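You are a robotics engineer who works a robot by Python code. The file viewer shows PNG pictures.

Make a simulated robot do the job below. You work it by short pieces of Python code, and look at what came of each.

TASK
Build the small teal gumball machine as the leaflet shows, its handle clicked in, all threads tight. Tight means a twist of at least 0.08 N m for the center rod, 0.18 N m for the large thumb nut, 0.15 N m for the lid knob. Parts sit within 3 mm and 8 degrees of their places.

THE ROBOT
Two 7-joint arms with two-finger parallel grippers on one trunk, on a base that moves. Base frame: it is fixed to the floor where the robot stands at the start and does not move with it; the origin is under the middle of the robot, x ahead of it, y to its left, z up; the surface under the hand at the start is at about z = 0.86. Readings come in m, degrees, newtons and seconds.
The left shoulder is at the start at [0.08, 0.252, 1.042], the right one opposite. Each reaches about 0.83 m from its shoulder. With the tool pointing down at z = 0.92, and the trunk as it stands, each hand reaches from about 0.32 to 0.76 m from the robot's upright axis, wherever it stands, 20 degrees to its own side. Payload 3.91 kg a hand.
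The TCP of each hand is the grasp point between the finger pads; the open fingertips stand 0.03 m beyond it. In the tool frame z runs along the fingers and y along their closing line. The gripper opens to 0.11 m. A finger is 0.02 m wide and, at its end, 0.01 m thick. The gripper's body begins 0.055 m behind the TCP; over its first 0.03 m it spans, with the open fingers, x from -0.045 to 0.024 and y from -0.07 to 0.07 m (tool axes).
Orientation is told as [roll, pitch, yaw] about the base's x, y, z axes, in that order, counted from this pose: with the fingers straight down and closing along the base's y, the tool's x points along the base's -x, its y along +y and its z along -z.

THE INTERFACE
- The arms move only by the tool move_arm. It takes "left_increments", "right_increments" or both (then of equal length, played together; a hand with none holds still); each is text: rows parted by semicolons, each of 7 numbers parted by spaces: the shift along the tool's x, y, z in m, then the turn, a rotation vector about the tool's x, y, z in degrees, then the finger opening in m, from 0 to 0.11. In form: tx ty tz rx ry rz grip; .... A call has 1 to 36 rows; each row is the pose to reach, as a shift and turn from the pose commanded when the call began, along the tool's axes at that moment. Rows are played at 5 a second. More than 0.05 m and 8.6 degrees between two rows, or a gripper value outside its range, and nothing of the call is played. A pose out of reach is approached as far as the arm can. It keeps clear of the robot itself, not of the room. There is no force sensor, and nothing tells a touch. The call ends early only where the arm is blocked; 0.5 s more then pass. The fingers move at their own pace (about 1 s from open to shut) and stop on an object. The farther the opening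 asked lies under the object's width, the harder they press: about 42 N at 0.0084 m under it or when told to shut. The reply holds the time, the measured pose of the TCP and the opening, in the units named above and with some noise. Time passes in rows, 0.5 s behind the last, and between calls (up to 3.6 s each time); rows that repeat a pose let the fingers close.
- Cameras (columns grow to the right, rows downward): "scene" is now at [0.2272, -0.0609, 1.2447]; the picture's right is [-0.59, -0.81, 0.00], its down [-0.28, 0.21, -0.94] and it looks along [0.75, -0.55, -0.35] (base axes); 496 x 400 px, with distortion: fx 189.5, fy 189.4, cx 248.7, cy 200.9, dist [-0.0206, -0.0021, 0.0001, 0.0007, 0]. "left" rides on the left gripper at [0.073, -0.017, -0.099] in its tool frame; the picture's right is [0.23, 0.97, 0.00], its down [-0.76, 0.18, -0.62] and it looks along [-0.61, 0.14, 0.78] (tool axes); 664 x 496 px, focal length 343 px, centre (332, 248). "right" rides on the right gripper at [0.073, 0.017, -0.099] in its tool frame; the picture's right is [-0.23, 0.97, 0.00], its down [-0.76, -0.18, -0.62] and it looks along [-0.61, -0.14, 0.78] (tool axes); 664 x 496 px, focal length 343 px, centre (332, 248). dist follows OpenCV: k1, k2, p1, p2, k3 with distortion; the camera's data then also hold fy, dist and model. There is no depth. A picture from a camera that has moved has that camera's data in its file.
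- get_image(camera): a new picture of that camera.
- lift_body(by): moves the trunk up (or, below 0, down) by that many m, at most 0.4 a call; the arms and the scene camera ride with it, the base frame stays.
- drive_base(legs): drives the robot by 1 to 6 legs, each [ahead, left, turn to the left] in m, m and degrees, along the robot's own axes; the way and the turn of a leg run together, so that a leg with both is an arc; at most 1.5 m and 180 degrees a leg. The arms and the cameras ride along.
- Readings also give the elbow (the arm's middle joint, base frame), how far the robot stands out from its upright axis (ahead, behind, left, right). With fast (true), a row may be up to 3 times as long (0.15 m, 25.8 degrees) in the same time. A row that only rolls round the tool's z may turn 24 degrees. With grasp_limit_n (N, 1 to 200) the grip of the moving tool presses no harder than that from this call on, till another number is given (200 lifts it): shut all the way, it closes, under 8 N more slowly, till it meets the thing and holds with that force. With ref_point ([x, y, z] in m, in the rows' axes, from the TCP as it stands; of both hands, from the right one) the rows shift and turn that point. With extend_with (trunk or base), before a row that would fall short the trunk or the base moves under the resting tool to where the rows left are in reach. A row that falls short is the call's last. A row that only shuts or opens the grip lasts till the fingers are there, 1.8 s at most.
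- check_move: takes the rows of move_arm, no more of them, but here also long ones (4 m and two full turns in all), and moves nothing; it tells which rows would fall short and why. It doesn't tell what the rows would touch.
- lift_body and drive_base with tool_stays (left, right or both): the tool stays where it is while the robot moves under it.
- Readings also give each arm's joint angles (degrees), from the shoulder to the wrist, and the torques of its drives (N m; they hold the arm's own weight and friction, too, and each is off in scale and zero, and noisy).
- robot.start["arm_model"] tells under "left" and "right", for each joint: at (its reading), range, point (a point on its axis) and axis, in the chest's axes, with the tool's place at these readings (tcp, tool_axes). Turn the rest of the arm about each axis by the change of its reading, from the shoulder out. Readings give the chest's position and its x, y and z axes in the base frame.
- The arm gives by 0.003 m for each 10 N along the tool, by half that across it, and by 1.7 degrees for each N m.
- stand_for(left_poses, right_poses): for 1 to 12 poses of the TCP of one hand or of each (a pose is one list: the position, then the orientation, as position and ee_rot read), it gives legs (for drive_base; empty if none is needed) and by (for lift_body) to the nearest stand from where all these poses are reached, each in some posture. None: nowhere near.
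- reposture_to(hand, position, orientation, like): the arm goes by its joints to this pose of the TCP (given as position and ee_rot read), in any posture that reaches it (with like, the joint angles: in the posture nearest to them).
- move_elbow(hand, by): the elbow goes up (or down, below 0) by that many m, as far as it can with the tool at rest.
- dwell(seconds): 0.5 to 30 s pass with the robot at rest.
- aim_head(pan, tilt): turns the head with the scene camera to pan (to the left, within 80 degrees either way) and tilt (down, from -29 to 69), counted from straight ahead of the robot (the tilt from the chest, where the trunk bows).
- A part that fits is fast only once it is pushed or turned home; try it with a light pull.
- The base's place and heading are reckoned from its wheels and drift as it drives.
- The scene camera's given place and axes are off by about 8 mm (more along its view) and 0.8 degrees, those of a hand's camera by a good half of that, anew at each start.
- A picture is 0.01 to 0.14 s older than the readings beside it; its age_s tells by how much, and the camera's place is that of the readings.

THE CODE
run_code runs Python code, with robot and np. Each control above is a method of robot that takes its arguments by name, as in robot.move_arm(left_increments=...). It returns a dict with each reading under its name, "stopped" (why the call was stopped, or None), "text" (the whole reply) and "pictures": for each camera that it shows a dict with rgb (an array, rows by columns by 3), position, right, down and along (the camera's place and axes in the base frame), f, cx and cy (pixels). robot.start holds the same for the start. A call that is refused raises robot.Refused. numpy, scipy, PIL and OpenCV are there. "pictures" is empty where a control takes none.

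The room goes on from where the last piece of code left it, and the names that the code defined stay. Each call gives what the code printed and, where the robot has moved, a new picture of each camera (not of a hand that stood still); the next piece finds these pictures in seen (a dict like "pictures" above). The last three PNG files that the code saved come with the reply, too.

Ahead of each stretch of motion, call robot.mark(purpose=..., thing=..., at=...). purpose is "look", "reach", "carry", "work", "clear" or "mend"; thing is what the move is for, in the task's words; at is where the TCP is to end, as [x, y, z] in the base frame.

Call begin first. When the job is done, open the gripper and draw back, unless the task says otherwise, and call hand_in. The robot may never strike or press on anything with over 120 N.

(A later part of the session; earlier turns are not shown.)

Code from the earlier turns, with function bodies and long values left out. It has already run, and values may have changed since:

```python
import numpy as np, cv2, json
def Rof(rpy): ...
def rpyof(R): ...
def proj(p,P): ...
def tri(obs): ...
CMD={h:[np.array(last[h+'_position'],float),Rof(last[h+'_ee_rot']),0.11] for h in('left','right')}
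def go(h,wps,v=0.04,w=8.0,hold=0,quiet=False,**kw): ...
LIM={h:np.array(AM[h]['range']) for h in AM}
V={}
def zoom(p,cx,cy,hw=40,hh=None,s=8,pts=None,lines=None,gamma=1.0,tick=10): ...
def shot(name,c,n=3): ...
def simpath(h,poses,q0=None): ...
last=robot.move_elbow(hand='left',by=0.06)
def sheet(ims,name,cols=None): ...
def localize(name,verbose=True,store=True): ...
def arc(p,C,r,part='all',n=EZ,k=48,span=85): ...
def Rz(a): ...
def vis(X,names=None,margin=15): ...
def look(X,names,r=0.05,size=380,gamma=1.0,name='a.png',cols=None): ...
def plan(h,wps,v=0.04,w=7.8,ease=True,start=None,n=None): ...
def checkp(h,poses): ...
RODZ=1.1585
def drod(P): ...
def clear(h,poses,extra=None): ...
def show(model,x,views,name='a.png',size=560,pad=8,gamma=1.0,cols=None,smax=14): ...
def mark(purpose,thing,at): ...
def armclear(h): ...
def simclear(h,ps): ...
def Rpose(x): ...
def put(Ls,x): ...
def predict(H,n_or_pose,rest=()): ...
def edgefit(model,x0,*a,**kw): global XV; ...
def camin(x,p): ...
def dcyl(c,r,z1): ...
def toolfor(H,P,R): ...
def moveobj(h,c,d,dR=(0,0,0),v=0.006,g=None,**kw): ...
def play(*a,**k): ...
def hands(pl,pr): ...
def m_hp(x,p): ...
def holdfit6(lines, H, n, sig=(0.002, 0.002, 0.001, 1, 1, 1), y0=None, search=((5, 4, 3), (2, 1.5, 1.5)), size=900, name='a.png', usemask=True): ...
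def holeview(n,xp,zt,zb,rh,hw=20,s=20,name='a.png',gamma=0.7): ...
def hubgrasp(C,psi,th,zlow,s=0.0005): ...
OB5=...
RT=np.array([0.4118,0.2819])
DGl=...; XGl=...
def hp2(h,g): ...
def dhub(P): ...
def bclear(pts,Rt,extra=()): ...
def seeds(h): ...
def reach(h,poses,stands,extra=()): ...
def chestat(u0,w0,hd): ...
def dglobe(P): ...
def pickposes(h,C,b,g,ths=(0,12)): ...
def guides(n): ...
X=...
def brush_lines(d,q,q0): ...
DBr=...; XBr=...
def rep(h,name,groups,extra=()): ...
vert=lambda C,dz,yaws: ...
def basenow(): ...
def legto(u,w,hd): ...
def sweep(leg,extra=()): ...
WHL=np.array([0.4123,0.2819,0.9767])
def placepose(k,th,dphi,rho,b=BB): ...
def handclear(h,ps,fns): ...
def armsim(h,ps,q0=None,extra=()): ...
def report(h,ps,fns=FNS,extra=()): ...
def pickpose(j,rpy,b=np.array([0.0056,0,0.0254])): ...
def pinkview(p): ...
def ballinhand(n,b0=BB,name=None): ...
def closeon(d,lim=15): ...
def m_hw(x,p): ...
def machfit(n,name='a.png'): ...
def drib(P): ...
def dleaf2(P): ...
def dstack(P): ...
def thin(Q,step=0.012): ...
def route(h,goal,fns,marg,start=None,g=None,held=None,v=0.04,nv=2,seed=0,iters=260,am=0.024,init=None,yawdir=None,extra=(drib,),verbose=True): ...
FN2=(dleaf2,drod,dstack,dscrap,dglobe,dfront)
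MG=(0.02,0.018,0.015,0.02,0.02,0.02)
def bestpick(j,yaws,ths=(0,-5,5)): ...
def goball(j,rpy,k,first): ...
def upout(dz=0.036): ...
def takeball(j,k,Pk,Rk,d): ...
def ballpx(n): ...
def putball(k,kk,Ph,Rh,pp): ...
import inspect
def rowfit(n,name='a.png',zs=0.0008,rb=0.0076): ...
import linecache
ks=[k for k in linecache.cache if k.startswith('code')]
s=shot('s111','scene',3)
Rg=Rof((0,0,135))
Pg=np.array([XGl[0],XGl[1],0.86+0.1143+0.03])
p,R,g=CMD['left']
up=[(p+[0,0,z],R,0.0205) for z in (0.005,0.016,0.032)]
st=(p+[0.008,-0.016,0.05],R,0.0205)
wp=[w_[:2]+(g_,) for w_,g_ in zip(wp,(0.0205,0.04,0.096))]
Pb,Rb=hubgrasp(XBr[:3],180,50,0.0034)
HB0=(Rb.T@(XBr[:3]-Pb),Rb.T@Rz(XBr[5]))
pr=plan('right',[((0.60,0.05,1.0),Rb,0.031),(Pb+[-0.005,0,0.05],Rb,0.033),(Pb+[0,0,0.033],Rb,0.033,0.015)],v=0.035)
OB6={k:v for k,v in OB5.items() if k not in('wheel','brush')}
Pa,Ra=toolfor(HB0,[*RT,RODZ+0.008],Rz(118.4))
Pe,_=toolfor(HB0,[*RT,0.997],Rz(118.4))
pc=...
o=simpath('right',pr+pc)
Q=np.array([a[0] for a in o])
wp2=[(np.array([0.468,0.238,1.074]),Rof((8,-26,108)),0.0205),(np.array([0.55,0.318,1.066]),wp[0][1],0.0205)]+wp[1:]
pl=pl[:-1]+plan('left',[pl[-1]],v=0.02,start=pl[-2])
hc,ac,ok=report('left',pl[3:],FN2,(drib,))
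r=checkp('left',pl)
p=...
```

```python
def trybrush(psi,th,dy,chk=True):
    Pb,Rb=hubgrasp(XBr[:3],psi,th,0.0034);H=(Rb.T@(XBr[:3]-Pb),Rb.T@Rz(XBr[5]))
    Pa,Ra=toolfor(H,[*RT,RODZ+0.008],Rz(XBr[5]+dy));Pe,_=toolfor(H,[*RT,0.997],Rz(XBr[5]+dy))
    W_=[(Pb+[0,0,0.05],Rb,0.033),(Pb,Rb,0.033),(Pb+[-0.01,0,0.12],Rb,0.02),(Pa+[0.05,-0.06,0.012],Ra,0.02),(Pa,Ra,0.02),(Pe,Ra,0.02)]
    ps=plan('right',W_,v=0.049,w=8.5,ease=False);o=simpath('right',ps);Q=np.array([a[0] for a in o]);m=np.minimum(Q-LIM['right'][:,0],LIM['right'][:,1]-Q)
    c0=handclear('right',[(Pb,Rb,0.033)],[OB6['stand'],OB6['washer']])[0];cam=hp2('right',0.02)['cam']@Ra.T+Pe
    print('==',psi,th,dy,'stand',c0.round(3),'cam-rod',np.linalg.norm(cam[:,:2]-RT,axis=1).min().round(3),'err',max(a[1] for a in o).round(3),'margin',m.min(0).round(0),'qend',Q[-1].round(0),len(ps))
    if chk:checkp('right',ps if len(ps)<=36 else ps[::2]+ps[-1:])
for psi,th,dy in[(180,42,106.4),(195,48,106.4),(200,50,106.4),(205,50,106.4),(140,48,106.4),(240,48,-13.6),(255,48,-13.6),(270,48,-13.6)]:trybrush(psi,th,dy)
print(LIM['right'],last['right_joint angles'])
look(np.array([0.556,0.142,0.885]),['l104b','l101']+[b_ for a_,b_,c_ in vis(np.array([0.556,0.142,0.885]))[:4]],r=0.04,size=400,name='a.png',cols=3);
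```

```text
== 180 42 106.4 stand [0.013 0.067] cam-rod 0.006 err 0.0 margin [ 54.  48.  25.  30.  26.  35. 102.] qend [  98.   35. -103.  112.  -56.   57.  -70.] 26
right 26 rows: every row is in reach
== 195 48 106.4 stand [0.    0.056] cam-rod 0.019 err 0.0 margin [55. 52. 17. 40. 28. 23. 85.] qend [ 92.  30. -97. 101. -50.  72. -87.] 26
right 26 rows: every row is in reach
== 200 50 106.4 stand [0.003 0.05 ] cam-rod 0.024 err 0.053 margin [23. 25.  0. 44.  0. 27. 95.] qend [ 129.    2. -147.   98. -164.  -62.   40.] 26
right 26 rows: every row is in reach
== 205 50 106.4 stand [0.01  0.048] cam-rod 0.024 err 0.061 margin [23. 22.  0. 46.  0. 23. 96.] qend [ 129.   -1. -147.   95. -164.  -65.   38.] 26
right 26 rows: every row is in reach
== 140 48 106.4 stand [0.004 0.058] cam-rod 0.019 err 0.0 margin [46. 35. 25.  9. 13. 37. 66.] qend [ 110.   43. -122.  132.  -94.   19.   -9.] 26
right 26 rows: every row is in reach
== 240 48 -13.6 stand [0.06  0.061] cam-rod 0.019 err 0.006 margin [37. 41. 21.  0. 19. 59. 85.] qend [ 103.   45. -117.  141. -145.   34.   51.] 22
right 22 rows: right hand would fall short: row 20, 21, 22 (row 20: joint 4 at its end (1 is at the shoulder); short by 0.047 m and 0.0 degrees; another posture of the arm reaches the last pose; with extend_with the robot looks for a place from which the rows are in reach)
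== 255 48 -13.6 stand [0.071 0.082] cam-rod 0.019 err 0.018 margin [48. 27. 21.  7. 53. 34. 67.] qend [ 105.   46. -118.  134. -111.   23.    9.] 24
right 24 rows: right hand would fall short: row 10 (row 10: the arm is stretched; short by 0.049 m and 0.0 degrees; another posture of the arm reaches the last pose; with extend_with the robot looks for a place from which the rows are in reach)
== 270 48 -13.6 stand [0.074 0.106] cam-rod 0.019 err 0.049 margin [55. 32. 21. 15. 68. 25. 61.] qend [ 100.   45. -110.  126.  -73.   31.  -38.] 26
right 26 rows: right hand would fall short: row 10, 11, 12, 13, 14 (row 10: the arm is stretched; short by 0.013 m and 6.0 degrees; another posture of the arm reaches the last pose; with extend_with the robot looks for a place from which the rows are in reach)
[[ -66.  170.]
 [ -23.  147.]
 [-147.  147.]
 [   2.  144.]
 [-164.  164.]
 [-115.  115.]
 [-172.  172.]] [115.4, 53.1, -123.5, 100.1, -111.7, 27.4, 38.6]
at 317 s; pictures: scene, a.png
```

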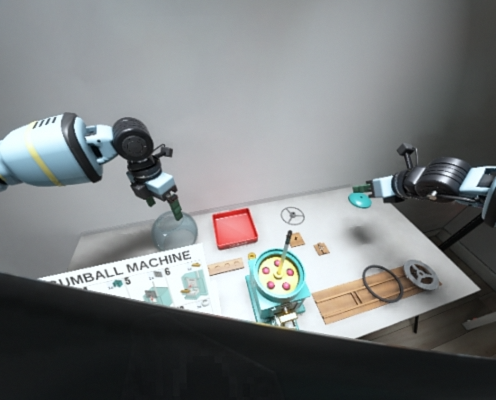

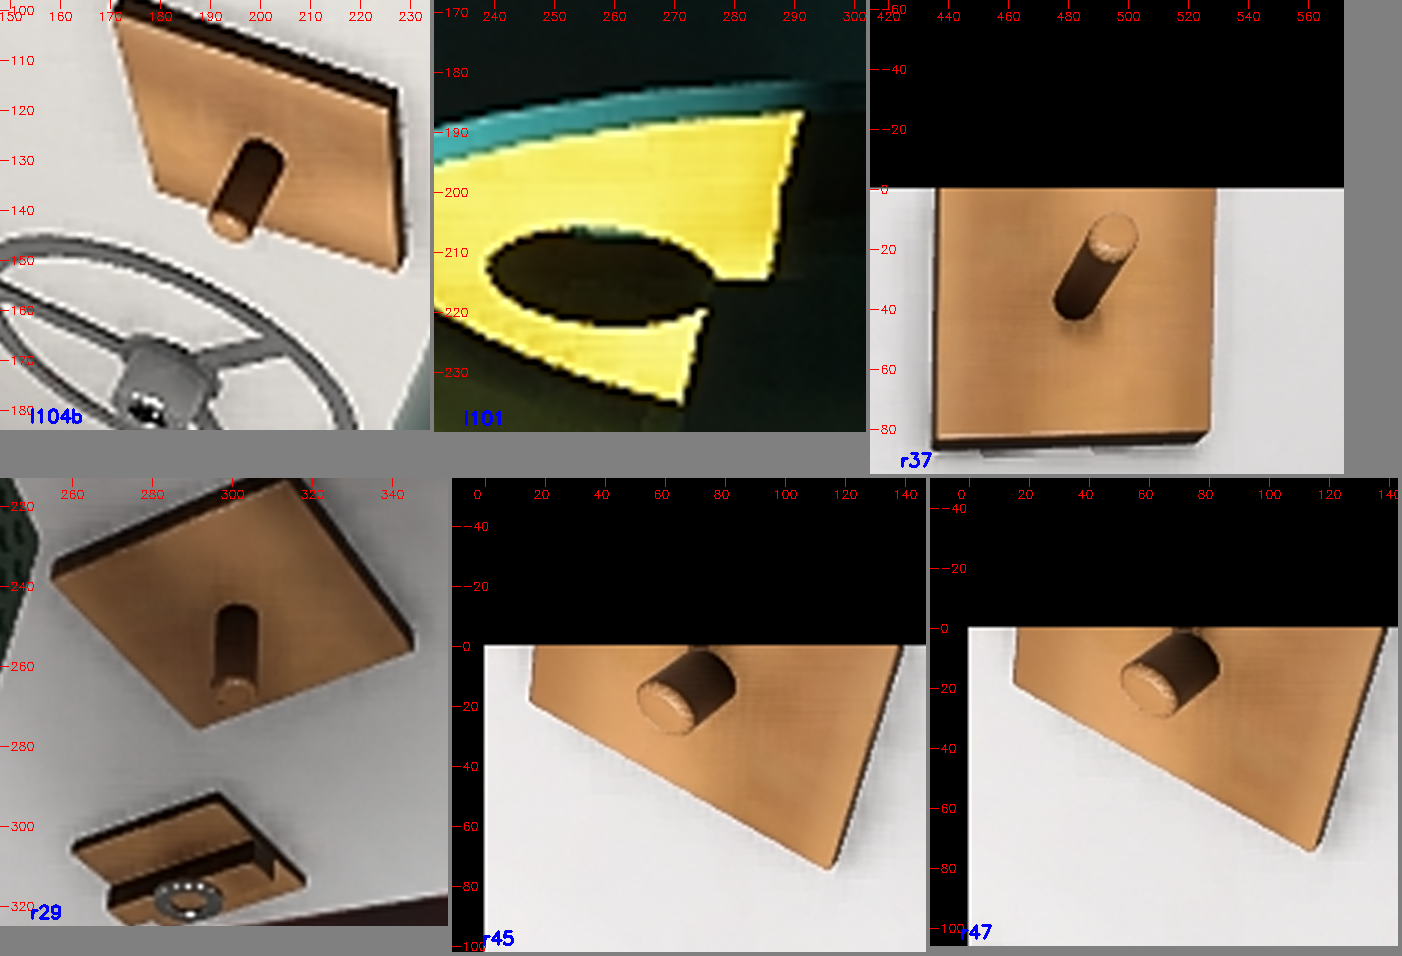

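```python
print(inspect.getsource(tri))
X=tri([('r37',495,16),('r29',301,266.5),('r45',63,21.5),('l104b',194,143.5)]) if True else None
print(X)
```

```text
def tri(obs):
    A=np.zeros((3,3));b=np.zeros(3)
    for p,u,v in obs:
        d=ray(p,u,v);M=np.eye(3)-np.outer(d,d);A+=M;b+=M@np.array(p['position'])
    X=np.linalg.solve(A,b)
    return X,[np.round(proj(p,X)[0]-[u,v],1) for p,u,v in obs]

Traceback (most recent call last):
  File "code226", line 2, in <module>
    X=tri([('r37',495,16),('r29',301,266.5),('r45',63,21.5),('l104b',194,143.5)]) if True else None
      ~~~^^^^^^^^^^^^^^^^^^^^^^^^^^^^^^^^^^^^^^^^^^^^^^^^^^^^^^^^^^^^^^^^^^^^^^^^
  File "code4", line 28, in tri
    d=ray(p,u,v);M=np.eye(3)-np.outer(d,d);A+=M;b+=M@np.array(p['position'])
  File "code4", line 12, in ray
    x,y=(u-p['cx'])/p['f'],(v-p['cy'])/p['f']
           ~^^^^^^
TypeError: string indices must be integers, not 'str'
at 317 s; pictures: none, as the robot has not moved
```

```python
print(tri([(V['r37'],495,16),(V['r29'],301,266.5),(V['r45'],63,21.5),(V['l104b'],194,143.5)]))
X=tri([(V['r37'],495,16),(V['r29'],301,266.5),(V['r45'],63,21.5),(V['l104b'],194,143.5)])[0]
OB6['stand']=dcyl(X[:2],0.005,X[2]+0.001)
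for psi,th,dy in[(180,48,106.4),(186,48,106.4),(190,48,106.4),(180,46,106.4),(220,48,-13.6),(230,48,-13.6)]:trybrush(psi,th,dy)
```

```text
(array([0.5584, 0.1431, 0.8843]), [array([ 2.4, -1.7]), array([-0.6, -0.5]), array([-0. ,  0.4]), array([-1. , -1.1])])
== 180 48 106.4 stand [0.014 0.055] cam-rod 0.019 err 0.0 margin [47. 51. 16. 32. 11. 36. 95.] qend [  95.   36. -102.  109.  -50.   58.  -77.] 26
right 26 rows: every row is in reach
== 186 48 106.4 stand [0.011 0.056] cam-rod 0.019 err 0.0 margin [49. 52. 14. 35. 16. 30. 91.] qend [  94.   34. -100.  106.  -50.   63.  -81.] 26
right 26 rows: every row is in reach
== 190 48 106.4 stand [0.009 0.056] cam-rod 0.019 err 0.0 margin [50. 52. 13. 38. 20. 27. 89.] qend [ 93.  32. -98. 104. -50.  68. -83.] 26
right 26 rows: every row is in reach
== 180 46 106.4 stand [0.017 0.059] cam-rod 0.014 err 0.0 margin [50. 50. 21. 32. 16. 36. 97.] qend [  96.   36. -102.  110.  -52.   57.  -75.] 26
right 26 rows: every row is in reach
== 220 48 -13.6 stand [0.042 0.045] cam-rod 0.019 err 0.065 margin [29. 51. 21.  0.  0. 58. 83.] qend [ 107.   34. -123.  144. -164.   57.   89.] 20
right 20 rows: right hand would fall short: row 16, 17, 18, 19, 20 (row 16: joint 4 at its end (1 is at the shoulder); short by 0.021 m and 0.0 degrees; no clear posture reaches the last pose from here; it does with the base -0.071 m ahead and 0.071 to the left; it does with the tool turned by [10.0, 1.0, 11.0] degrees about the base axes; with extend_with the robot looks for a place from which the rows are in reach)
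== 230 48 -13.6 stand [0.057 0.051] cam-rod 0.019 err 0.041 margin [31. 47. 21.  0.  6. 71. 99.] qend [ 105.   41. -120.  144. -158.   44.   72.] 21
right 21 rows: right hand would fall short: row 18, 19, 20, 21 (row 18: joint 4 at its end (1 is at the shoulder); short by 0.033 m and 0.0 degrees; no clear posture reaches the last pose from here; it does with the base -0.071 m ahead and 0.071 to the left; it does with the tool turned by [10.0, 3.0, 11.0] degrees about the base axes; with extend_with the robot looks for a place from which the rows are in reach)
at 317 s; pictures: scene
```

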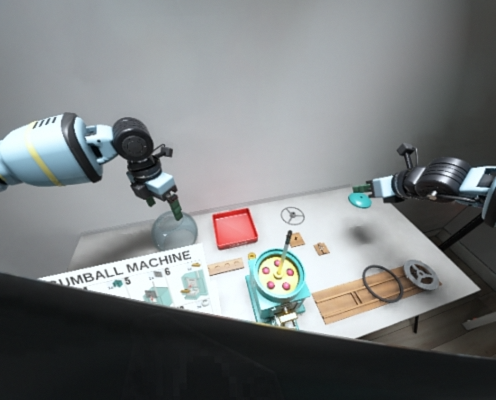

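```python
Pb,Rb=hubgrasp(XBr[:3],180,48,0.0034);HB0=(Rb.T@(XBr[:3]-Pb),Rb.T@Rz(XBr[5]))
pr=plan('right',[((0.605,0.06,0.99),Rb,0.031),(Pb+[-0.004,0,0.048],Rb,0.033),(Pb+[0,0,0.03],Rb,0.033,0.015)],v=0.035)
clear('right',pr,OB6);r=checkp('right',pr)
def brushL(q,q0):return brush_lines(DBr,q,q0)
def m_b(x,p):return put(brush_lines(DBr,Rpose(x).T@(p['position']-x[:3]),camin(x,p)+0),x)
if 'every row' in r['text']:
    mark('reach','brush wheel',Pb);play(right=pr);shot('r113','right');localize('r113',store=False)
    xb=XBr.copy()
    for s in((6,5,4,3),(2,1.5,1.5)):xb=edgefit(m_b,xb,['r113'],[0.002,0.002,0.001,0.01,0.01,1],search=s)
    show(m_b,xb,['r113'],size=900)
    print('in command terms',((xb[:3]-XBr[:3])-(V['r113'].get('ttool',V['r113']['tool'])[0]-CMD['right'][0]))*1e3)
```

```text
right clearances {'table-finger': (0.0327, 8)}
right 9 rows: every row is in reach
right W pos [0.6431 0.1044 0.9248] rot [ -0.7  48.1 179.2] grip 0.0328 | err mm [-3.2  1.9  4.6] deg [ 0.47 -0.1  -0.29]
   q [88.0, 28.6, -108.8, 88.3, -151.6, 36.3, 73.8] tau [27.51, -0.18, 6.92, 2.67, -0.39, -0.22, -0.02] elbow [ 0.26 -0.05  1.18]
t 319.6 stopped None {"right joints allow a turn about the tool's z of": [170.0, -280.0]} chest [0.142 0.438 1.255] base [0.2846, 0.3554, -45.2]
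r113 few landmarks 0
fit [ 0.6607  0.1035  0.8609 -0.      0.0003 11.8148] +- [0.0001 0.0001 0.0002 0.01   0.01   0.1443] n 84 / 162 med 0.31
fit [ 0.6608  0.1036  0.8606 -0.0001  0.0006 11.8623] +- [0.0001 0.0001 0.0003 0.01   0.01   0.1566] n 75 / 162 med 0.25
in command terms [ 2.5945 -0.7687 -3.9592]
at 320 s; pictures: scene, right, a.png
```

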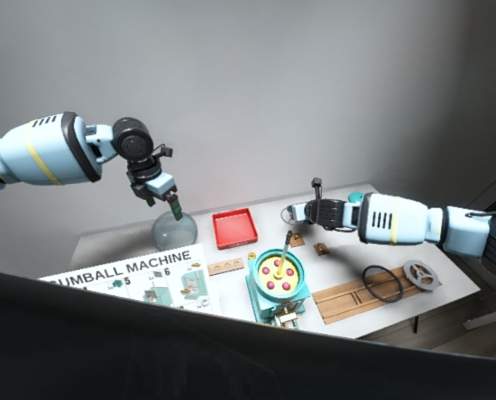

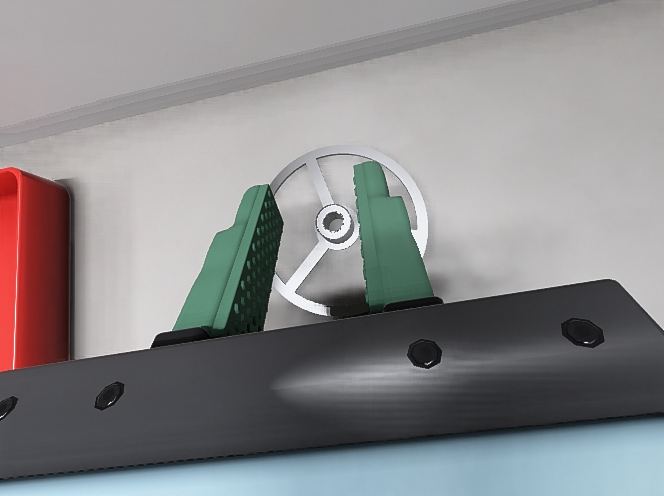

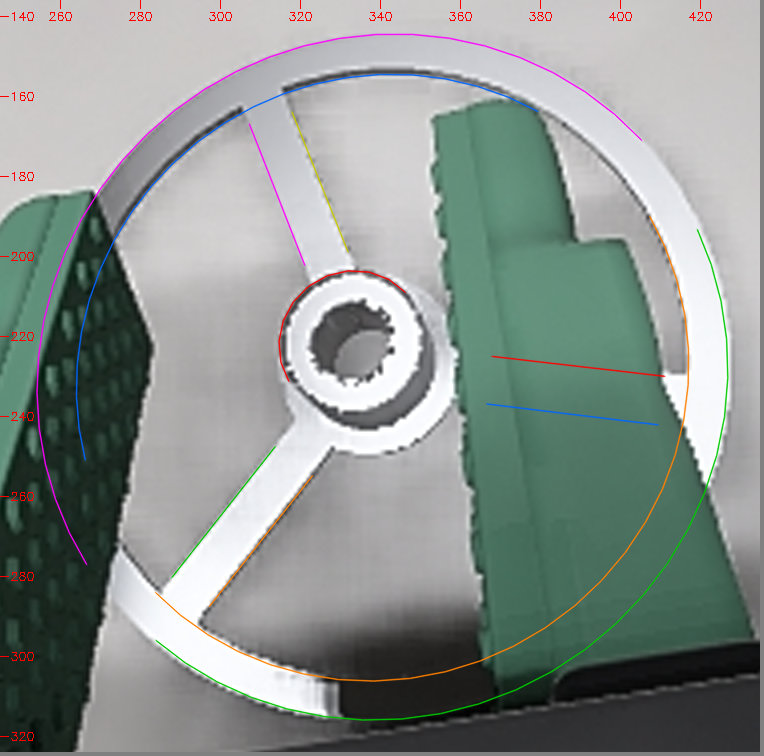

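```python
Pt=Pb+[0.0022,-0.0007,-0.0025]
go('right',[(Pt+[0,0,0.008],Rb,0.031,0.015),(Pt,Rb,0.029,0.005)])
def brushL(q,q0):return brush_lines(DBr,q,q0)+[arc({'position':q},[0,0,DBr[4]],DBr[3],k=40),arc({'position':q},[0,0,DBr[4]],DBr[5],k=24)]
shot('r114','right');G=holdfit6(brushL,HB0,'r114',sig=(0.002,0.002,0.002,0.3,0.3,0.5));print('brush rel. to nominal, W mm',(Rb@(G[0]-HB0[0])*1e3).round(1))
```

```text
right W pos [0.6475 0.1032 0.8916] rot [ -0.7  48.1 179.2] grip 0.0292 | err mm [-1.   1.4  3.9] deg [ 0.47 -0.1  -0.29]
   q [84.5, 26.7, -109.1, 83.5, -155.2, 33.6, 75.5] tau [26.79, -0.26, 7.17, 2.84, -0.41, -0.34, -0.04] elbow [ 0.266 -0.04   1.163]
t 321.0 stopped None {"right joints allow a turn about the tool's z of": [170.0, -280.0]} chest [0.142 0.438 1.255] base [0.2846, 0.3554, -45.2]
fit [-0.0002  0.0002 -0.0014 -0.6219  0.3669  0.1388] +- [0.0001 0.     0.0002 0.1564 0.1386 0.1788] n 122 / 224 med 0.22
shift in tool mm [-1.2 -0.1  0.8] turn in tool deg [-0.35 -0.23 -0.6 ]
brush rel. to nominal, W mm [-0.2  0.1 -1.4]
at 321 s; pictures: scene, right, a.png
```

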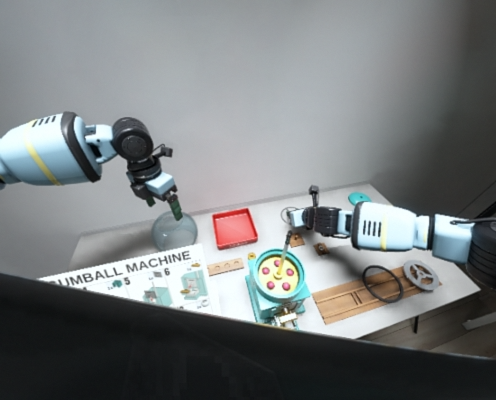

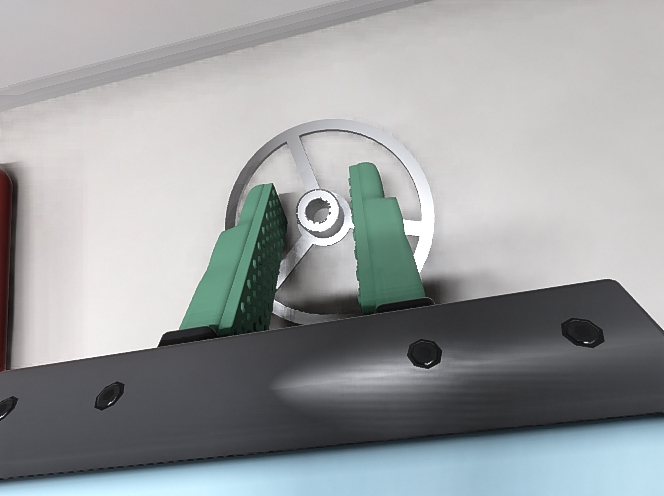

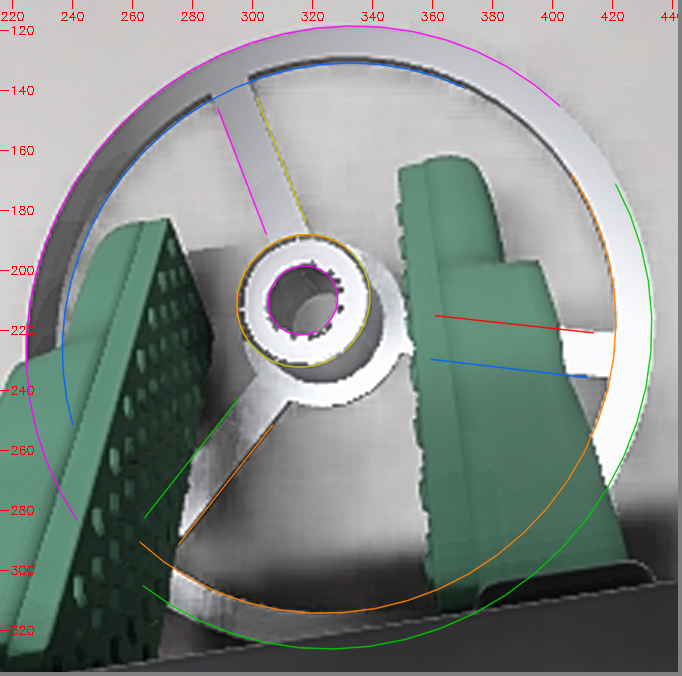

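```python
p,R,g=CMD['right'];p2=p+[0,0,-0.0009]
play(right=[(p2,R,0.025),(p2,R,0.024),(p2,R,0.0)],grasp_limit_n=60)
shot('r115','right');HB=holdfit6(brushL,G,'r115',sig=(0.002,0.002,0.002,1,1,2),name=None)
YB=118.4
Pa,Ra=toolfor(HB,[*RT,RODZ+0.008],Rz(YB));p,R,g=CMD['right']
pp=plan('right',[(p+[0,0,0.012],None,None,0.008),(p+[-0.005,0,0.05],None,None,0.025),(p+[-0.03,0.0,0.13],Rof((0,48,196)),None),(Pa+[0.06,-0.07,0.012],Rof((0,48,262)),None),(Pa+[0.014,-0.016,0.008],Ra,None,0.03),(Pa,Ra,None,0.01)],v=0.033)
r_=checkp('right',pp);clear('right',pp,OB6);hands([tuple(CMD['left'])],[(a,b,0.022) for a,b,c in pp]);simclear('right',pp)
ring=np.array([[0.046*np.cos(a),0.046*np.sin(a),0] for a in np.linspace(0,6.28,36)]+[[0,0,0]])@HB[1].T+HB[0]
print('brush-rod',[round(float(drod(ring@b.T+a).min()),3) for a,b,c in pp][-12:],[round(float((ring@b.T+a)[:,2].min()),3) for a,b,c in pp][-12:])
if 0.016<last['right_grip_width']<0.020 and 'every row' in r_['text']:
  mark('carry','brush wheel',toolfor(HB,[*RT,0.997],Rz(YB))[0])
  play(right=pp[:4],quiet=True);shot('r116','right',2);G=holdfit6(brushL,HB,'r116',sig=(0.002,0.002,0.002,1,1,2),name=None)
  if np.linalg.norm(G[0]-HB[0])<0.002:
    play(right=pp[4:]);shot('r117','right');localize('r117',store=False)
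    G=holdfit6(brushL,HB,'r117',sig=(0.002,0.002,0.002,1,1,2),name='b.png');xp=predict(G,'r117');print(xp)
```

```text
right W pos [0.6469 0.1039 0.891 ] rot [ -0.7  48.2 179.2] grip 0.0158 | err mm [-1.6  2.2  4.2] deg [ 0.47 -0.2  -0.29]
   q [84.3, 26.6, -109.1, 83.3, -155.2, 33.5, 75.5] tau [27.21, -0.5, 6.78, 2.78, -0.24, -0.1, -0.02] elbow [ 0.265 -0.041  1.162]
t 322.2 stopped None {"right joints allow a turn about the tool's z of": [170.0, -270.0]} chest [0.143 0.438 1.255] base [0.2846, 0.3554, -45.2]
fit [-0.0004  0.      0.0014 -0.1205 -0.1449 -3.6711] +- [0.0001 0.     0.0002 0.2089 0.1701 0.1376] n 105 / 224 med 0.24
shift in tool mm [ 0.8  0.  -1.2] turn in tool deg [-2.79  0.21  2.38]
right 21 rows: every row is in reach
right clearances {'rod-finger': (0.0069, 20), 'table-finger': (0.0033, 0), 'table-body': (0.0341, 0), 'stand-body': (0.0162, 0)}
hand to hand 0.256 20
right sim min leaf/rod [0.248 0.116] end [0.248 0.116] q [ 152.   14. -146.  108. -163.  -64.   62.] elbow [0.23 0.05 1.5 ]
brush-rod [0.147, 0.125, 0.103, 0.081, 0.06, 0.042, 0.024, 0.013, 0.022, 0.015, 0.007, 0.004] [1.074, 1.096, 1.119, 1.141, 1.164, 1.177, 1.177, 1.176, 1.175, 1.172, 1.168, 1.167]
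at 322 s; pictures: scene, right
```

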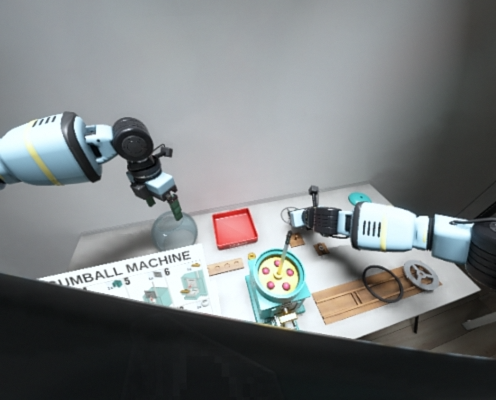

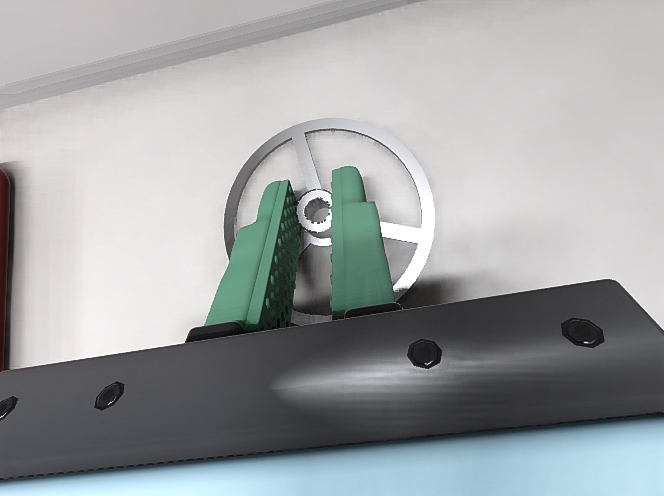

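```python
Pe,_=toolfor(HB,[*RT,0.997],Rz(YB));print(rpyof(Ra))
def cand(v1,v2):
    pp=plan('right',[(p+[0,0,0.012],None,None,0.008),(p+[-0.003,0,0.05],None,None,0.025),v1+(None,),v2+(None,),(Pa+[0.014,-0.016,0.008],Ra,None,0.03),(Pa,Ra,None,0.01)],v=0.033)
    full=pp+plan('right',[(Pe,Ra,None)],start=pp[-1]);o=simpath('right',full);Q=np.array([a[0] for a in o]);m=np.minimum(Q-LIM['right'][:,0],LIM['right'][:,1]-Q)
    print(len(pp),'err',max(a[1] for a in o).round(3),'margin',m.min(0).round(0),'j6',Q[::2,5].round(0),'j5',Q[::2,4].round(0),'maxstep',np.abs(np.diff(Q,axis=0)).max().round(0));checkp('right',full);return pp
c1=cand((p+[-0.01,0,0.12],Rof((0,48,185))),(Pa+[0.05,-0.06,0.012],Ra))
c2=cand((p+[-0.015,0.01,0.10],Rof((0,48,205))),(Pa+[0.09,-0.05,0.0],Rof((0,48,275))))
c3=cand((p+[-0.02,0.03,0.10],Rof((0,48,215))),(Pa+[0.10,-0.03,0.0],Rof((0,48,280))))
```

```text
[ -1.1633  48.0583 -70.966 ]
24 err 0.0 margin [47. 49. 12. 34.  9. 32. 93.] j6 [33. 35. 35. 26.  8. 29. 44. 58. 71. 83. 77. 73. 71. 66. 62.] j5 [-155. -151. -142. -127.  -83.  -63.  -52.  -45.  -40.  -35.  -35.  -36.  -38.  -44.  -49.] maxstep 32.0
right 30 rows: every row is in reach
22 err 0.036 margin [18. 33.  0. 34.  0. 48. 92.] j6 [ 33.  35.  26.   4. -15. -27. -41. -55. -65. -67. -64. -62. -54. -48.] j5 [-155. -151. -141. -118. -134. -158. -164. -164. -164. -164. -164. -164. -164. -164.] maxstep 16.0
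right 28 rows: every row is in reach
23 err 0.032 margin [18. 33.  0. 34.  0. 47. 95.] j6 [ 33.  35.  27.   8. -15. -26. -39. -53. -67. -67. -66. -64. -58. -51. -47.] j5 [-155. -151. -142. -125. -130. -153. -162. -164. -164. -164. -164. -163. -164. -164. -164.] maxstep 15.0
right 29 rows: every row is in reach
at 322 s; pictures: scene
```

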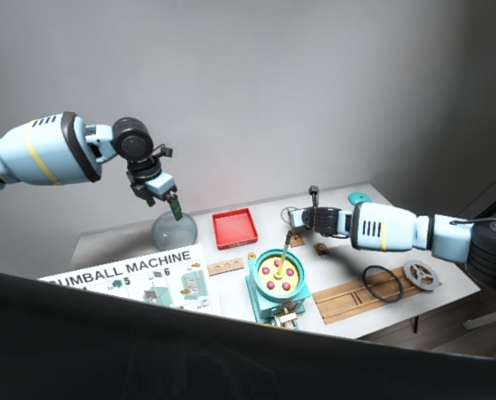

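```python
c4=cand((p+[-0.02,0,0.16],Rof((0,38,190))),(Pa+[0.06,-0.06,0.02],Rof((0,42,270))))
c5=cand((p+[-0.02,0,0.13],Rof((0,36,195))),(Pa+[0.07,-0.06,0.02],Rof((0,38,265))))
c6=cand((p+[-0.02,0,0.2],Rof((0,42,190))),(Pa+[0.06,-0.06,0.02],Rof((0,44,270))))
for c in (c4,c5,c6):print([round(float(drod(ring@b.T+a).min()),3) for a,b,c_ in c][-8:],[round(float((ring@b.T+a)[:,2].min()),3) for a,b,c_ in c][-8:])
```

```text
23 err 0.0 margin [53. 49. 27. 34.  9. 39. 95.] j6 [33. 35. 35. 34. 33. 38. 48. 58. 68. 74. 75. 73. 70. 66. 63.] j5 [-155. -151. -133. -105.  -88.  -73.  -61.  -52.  -45.  -39.  -37.  -38.  -42.  -48.  -51.] maxstep 14.0
right 29 rows: every row is in reach
22 err 0.0 margin [52. 49. 23. 34.  9. 39. 94.] j6 [33. 35. 31. 29. 35. 44. 55. 65. 71. 76. 73. 71. 67. 63.] j5 [-155. -151. -125.  -91.  -76.  -64.  -55.  -48.  -41.  -36.  -36.  -38.  -44.  -49.] maxstep 23.0
right 28 rows: every row is in reach
24 err 0.0 margin [51. 49. 30. 34.  9. 39. 95.] j6 [33. 35. 36. 34. 33. 34. 42. 52. 62. 72. 76. 74. 72. 68. 64.] j5 [-155. -151. -138. -119. -100.  -80.  -66.  -55.  -47.  -41.  -37.  -38.  -39.  -45.  -51.] maxstep 15.0
right 30 rows: every row is in reach
[0.068, 0.051, 0.034, 0.016, 0.022, 0.015, 0.007, 0.004] [1.156, 1.172, 1.179, 1.177, 1.175, 1.172, 1.168, 1.167]
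[0.062, 0.045, 0.025, 0.013, 0.023, 0.015, 0.007, 0.004] [1.164, 1.176, 1.175, 1.175, 1.175, 1.172, 1.168, 1.167]
[0.069, 0.053, 0.036, 0.017, 0.022, 0.015, 0.007, 0.004] [1.162, 1.175, 1.181, 1.178, 1.175, 1.172, 1.168, 1.167]
at 322 s; pictures: scene
```

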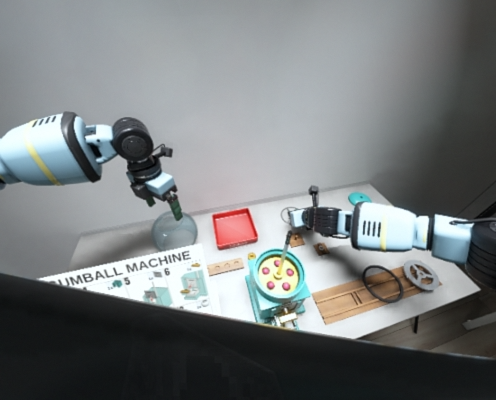

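```python
pp=c4
mark('carry','brush wheel',Pe)
play(right=pp[:4],quiet=True);shot('r116','right',2);G=holdfit6(brushL,HB,'r116',sig=(0.002,0.002,0.002,1,1,2),name=None)
if np.linalg.norm(G[0]-HB[0])<0.002:
    play(right=pp[4:]);shot('r117','right');localize('r117',store=False)
    G=holdfit6(brushL,HB,'r117',sig=(0.002,0.002,0.002,1,1,2),name='b.png');xp=predict(G,'r117');print(xp)
```

```text
fit [ 0.     -0.     -0.0001  0.195  -0.0239 -0.2178] +- [0.0001 0.     0.0002 0.2014 0.16   0.1354] n 113 / 224 med 0.2
shift in tool mm [-0.   0.   0.1] turn in tool deg [-0.03 -0.    0.29]
right W pos [0.4153 0.2686 1.2008] rot [ -0.6  48.4 -70.6] grip 0.0157 | err mm [-1.9  0.2  4.1] deg [ 0.45 -0.24 -0.07]
   q [107.1, 36.0, -86.4, 108.6, -38.0, 73.5, -65.8] tau [23.17, -0.1, 7.83, 0.9, 0.67, -0.32, -0.03] elbow [ 0.233 -0.078  1.293]
t 327.8 stopped None {"right joints allow a turn about the tool's z of": [290.0, -130.0]} chest [0.143 0.438 1.255] base [0.2846, 0.3554, -45.2]
r117 n 18 in 14 med 0.45 true tcp [0.4145 0.2675 1.201 ] -read mm [-0.8 -1.1  0.2] deg [-0.08  0.03 -0.03] sd [0.5 0.6 0.4]
fit [-0.      0.0001 -0.0003  0.3809  0.0468 -0.4265] +- [0.0001 0.     0.0002 0.2047 0.1769 0.1345] n 108 / 224 med 0.23
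shift in tool mm [-0.3 -0.1  0.2] turn in tool deg [-0.07 -0.1   0.56]
[  0.4092   0.2811   1.1706   0.1483   0.1016 117.8822]
at 328 s; pictures: scene, right, b.png
```

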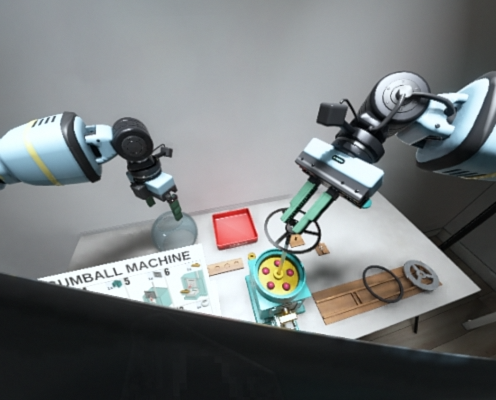

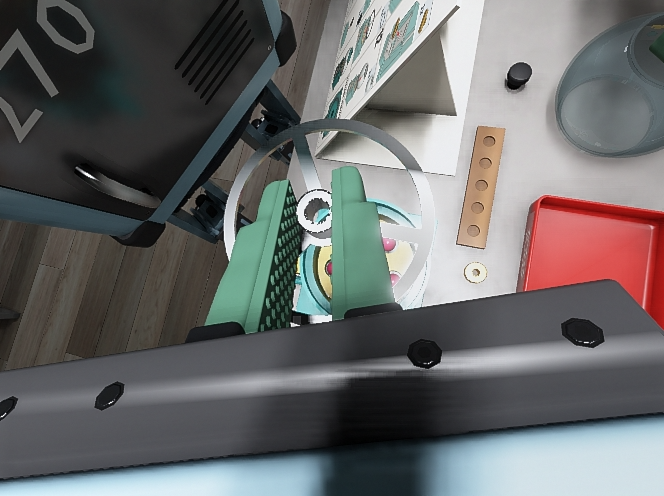

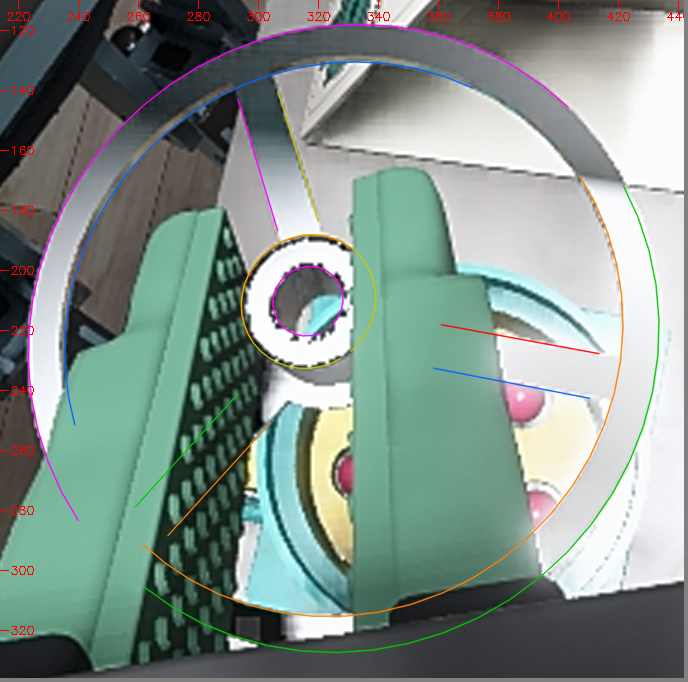

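```python
HB=G
d=np.r_[RT-xp[:2],RODZ+0.0025-xp[2]]
moveobj('right',xp[:3],d*[0.85,0.85,1],dR=(-0.1,-0.1,0.4),v=0.004)
shot('r118','right');localize('r118',store=False)
G=holdfit6(brushL,HB,'r118',sig=(0.002,0.002,0.002,1,1,2),name=None);xp=predict(G,'r118');print(xp,((xp[:2]-RT)*1e3).round(1),(xp[2]-RODZ)*1e3)
holeview('r118',xp,0.0149,0,0.0047,gamma=1.0);
```

```text
right W pos [0.4187 0.2687 1.1909] rot [ -0.6  48.6 -70.2] grip 0.0157 | err mm [-0.7 -0.5  3.8] deg [ 0.74 -0.07 -0.07]
   q [106.0, 35.5, -86.8, 108.2, -38.9, 73.3, -66.7] tau [23.34, 0.52, 7.97, 2.1, 0.6, -0.48, -0.02] elbow [ 0.235 -0.076  1.287]
t 329.2 stopped None {"right joints allow a turn about the tool's z of": [290.0, -130.0]} chest [0.143 0.438 1.255] base [0.2846, 0.3554, -45.2]
r118 n 17 in 11 med 0.52 true tcp [0.4174 0.2675 1.1908] -read mm [-1.3 -1.1 -0.1] deg [-0.08  0.08  0.05] sd [0.5 0.6 0.5]
fit [-0.0001 -0.      0.      0.1095 -0.1416  0.069 ] +- [0.0001 0.0001 0.0002 0.2124 0.1776 0.136 ] n 100 / 224 med 0.18
shift in tool mm [-0.  0. -0.] turn in tool deg [0.14 0.12 0.05]
[  0.4119   0.2812   1.1604   0.4096   0.3805 118.4271] [ 0.1 -0.7] 1.874007572058023
at 329 s; pictures: scene, right, a.png
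```

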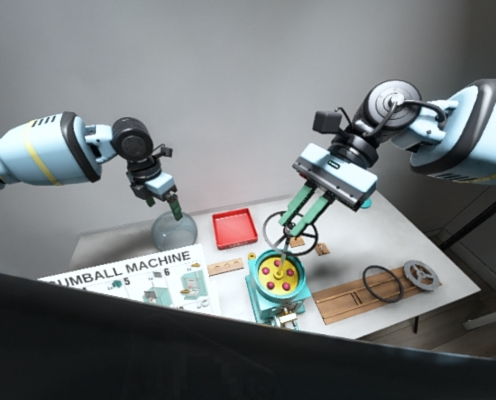

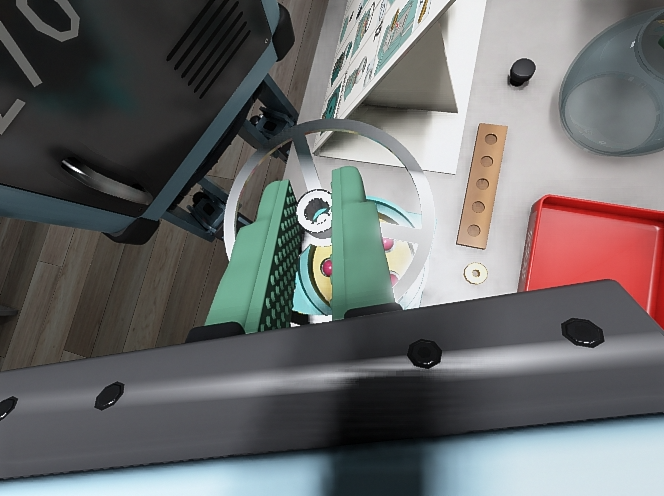

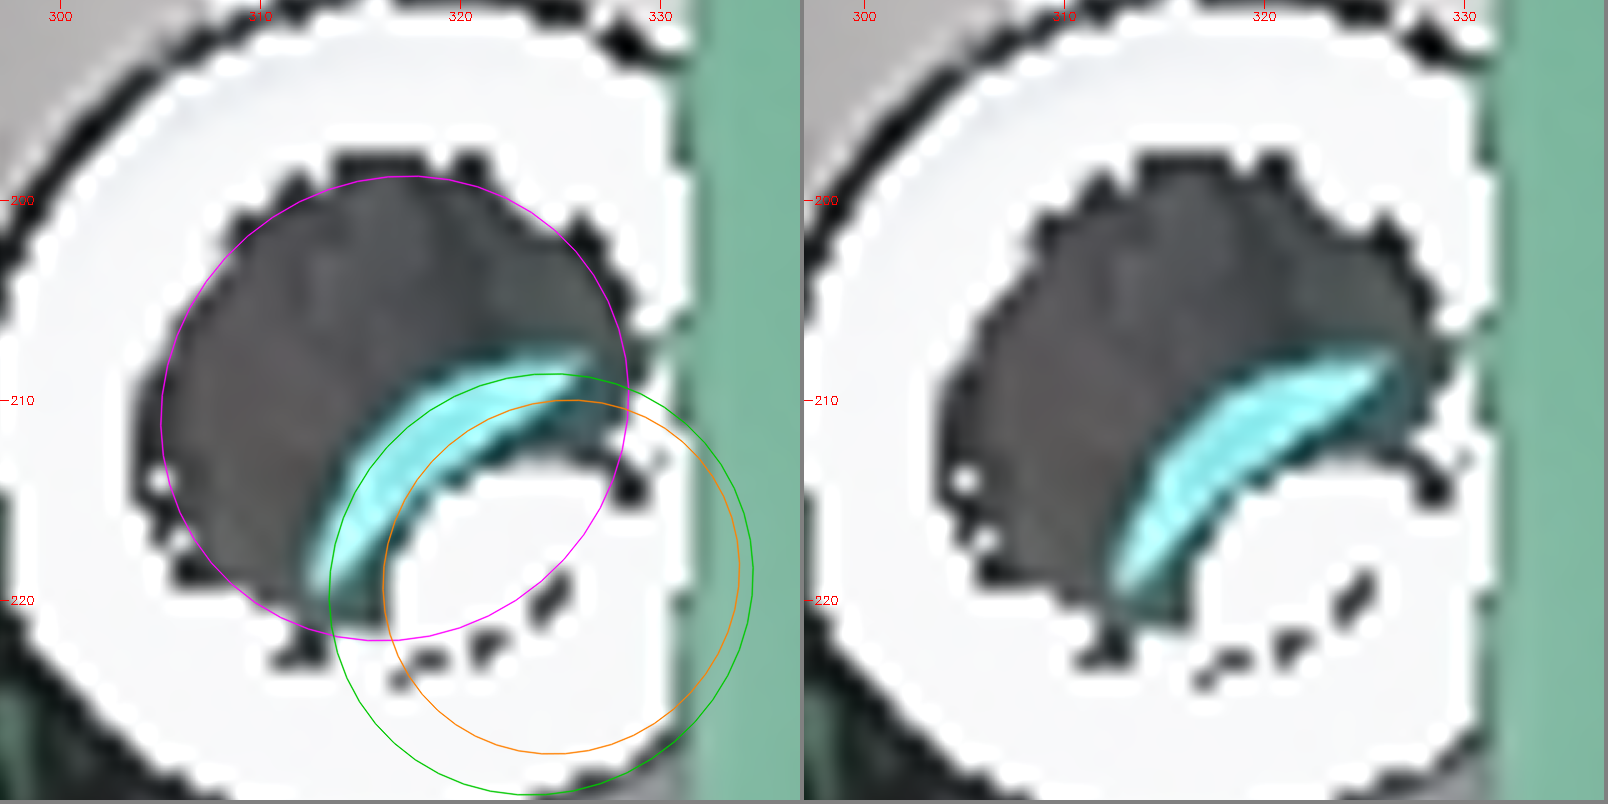

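```python
moveobj('right',xp[:3],[0,0.0002,-0.009],dR=(-0.3,-0.3,0),v=0.002)
shot('r119','right');localize('r119',store=False)
G=holdfit6(brushL,HB,'r119',sig=(0.002,0.002,0.002,1,1,2),name=None);xp=predict(G,'r119');print(xp,((xp[:2]-RT)*1e3).round(1),(xp[2]-RODZ)*1e3)
holeview('r119',xp,0.0149,0,0.0047,gamma=1.0);
```

```text
right W pos [0.4188 0.2693 1.1828] rot [ -0.5  47.8 -70.1] grip 0.0157 | err mm [-0.5 -0.2  4.6] deg [ 0.31 -0.11 -0.04]
   q [105.7, 35.3, -87.3, 108.7, -40.1, 72.7, -66.6] tau [23.3, 0.27, 7.34, 1.22, 0.63, -0.46, -0.04] elbow [ 0.239 -0.073  1.283]
t 330.7 stopped None {"right joints allow a turn about the tool's z of": [290.0, -130.0]} chest [0.143 0.438 1.255] base [0.2846, 0.3554, -45.2]
r119 n 16 in 12 med 0.71 true tcp [0.4175 0.2687 1.1833] -read mm [-1.3 -0.6  0.5] deg [-0.04  0.08  0.05] sd [0.5 0.6 0.5]
fit [-0.0001 -0.0001  0.      0.0463 -0.1601  0.083 ] +- [0.0001 0.0001 0.0002 0.2185 0.182  0.145 ] n 99 / 224 med 0.18
shift in tool mm [-0.   0.1 -0.1] turn in tool deg [ 0.11  0.15 -0.01]
[  0.4123   0.282    1.1527  -0.2339   0.005  118.4685] [0.5 0.1] -5.800024628408007
at 331 s; pictures: scene, right, a.png
```

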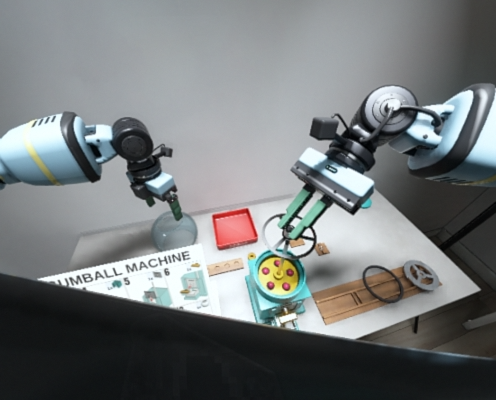

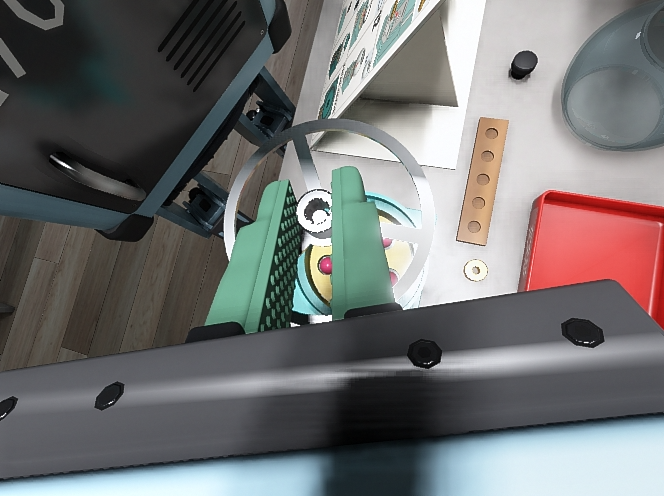

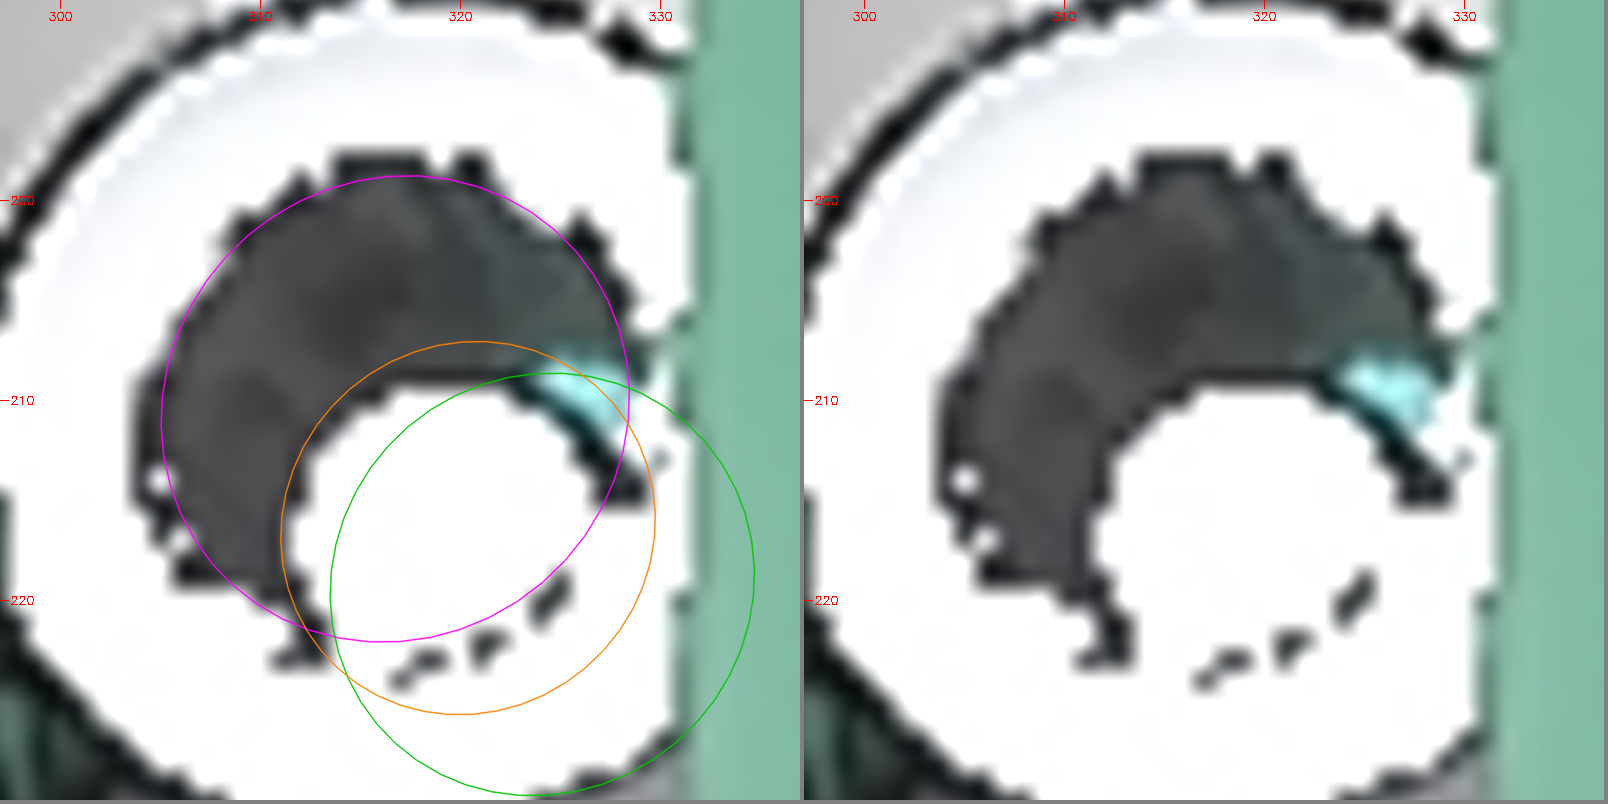

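```python
p,R,g=CMD['right'];dz=1.022-xp[2]
pp=plan('right',[(p+[-0.0004,-0.0003,-0.012],None,None,0.006),(p+[-0.0002,-0.0003,dz],None,None,0.012)]);r_=checkp('right',pp)
if 'every row' in r_['text']:
    play(right=pp)
    shot('r120','right');localize('r120',store=False)
    G=holdfit6(brushL,HB,'r120',sig=(0.002,0.002,0.002,1,1,2),name=None);xp=predict(G,'r120');print(xp)
    xh=np.array([0.4125,0.2817,0.9657,0,0,-1.8])
    for s in((4,3),(2,1.5,1.5)):xh=edgefit(m_hp,xh,['r120'],[0.002,0.002,0.002,0.2,0.2,1],search=s)
    show(m_hp,xh,['r120'],size=800)
```

```text
right 13 rows: every row is in reach
right W pos [0.4187 0.2692 1.0515] rot [ -0.5  47.8 -70.1] grip 0.0158 | err mm [-0.3 -0.   4. ] deg [ 0.31 -0.11 -0.04]
   q [93.7, 35.0, -95.4, 108.1, -51.1, 64.8, -75.0] tau [23.33, -1.32, 7.52, 3.49, 0.62, -0.82, 0.04] elbow [ 0.239 -0.074  1.22 ]
t 333.5 stopped None {"right joints allow a turn about the tool's z of": [290.0, -110.0]} chest [0.142 0.438 1.255] base [0.2845, 0.3554, -45.2]
r120 n 15 in 10 med 0.7 true tcp [0.4178 0.269  1.0511] -read mm [-0.9 -0.2 -0.4] deg [-0.04  0.1  -0.02] sd [0.5 0.5 0.6]
fit [-0.0004  0.0001  0.0014  1.0862  2.1542  0.1429] +- [0.0001 0.0001 0.0002 0.2332 0.2158 0.1401] n 94 / 224 med 0.27
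shift in tool mm [ 0.8 -0.  -1.2] turn in tool deg [ 0.61 -2.29  0.49]
[  0.4126   0.282    1.0218  -2.7724  -0.1638 118.4552]
fit [ 0.4123  0.2824  0.9643 -0.1121  0.1224 -2.0791] +- [0.0001 0.0001 0.0002 0.1525 0.1442 0.1281] n 100 / 253 med 0.31
fit [ 0.4123  0.2822  0.9644 -0.2178  0.0915 -1.913 ] +- [0.0001 0.0001 0.0002 0.1568 0.1505 0.144 ] n 93 / 253 med 0.26
at 334 s; pictures: scene, right, a.png
```

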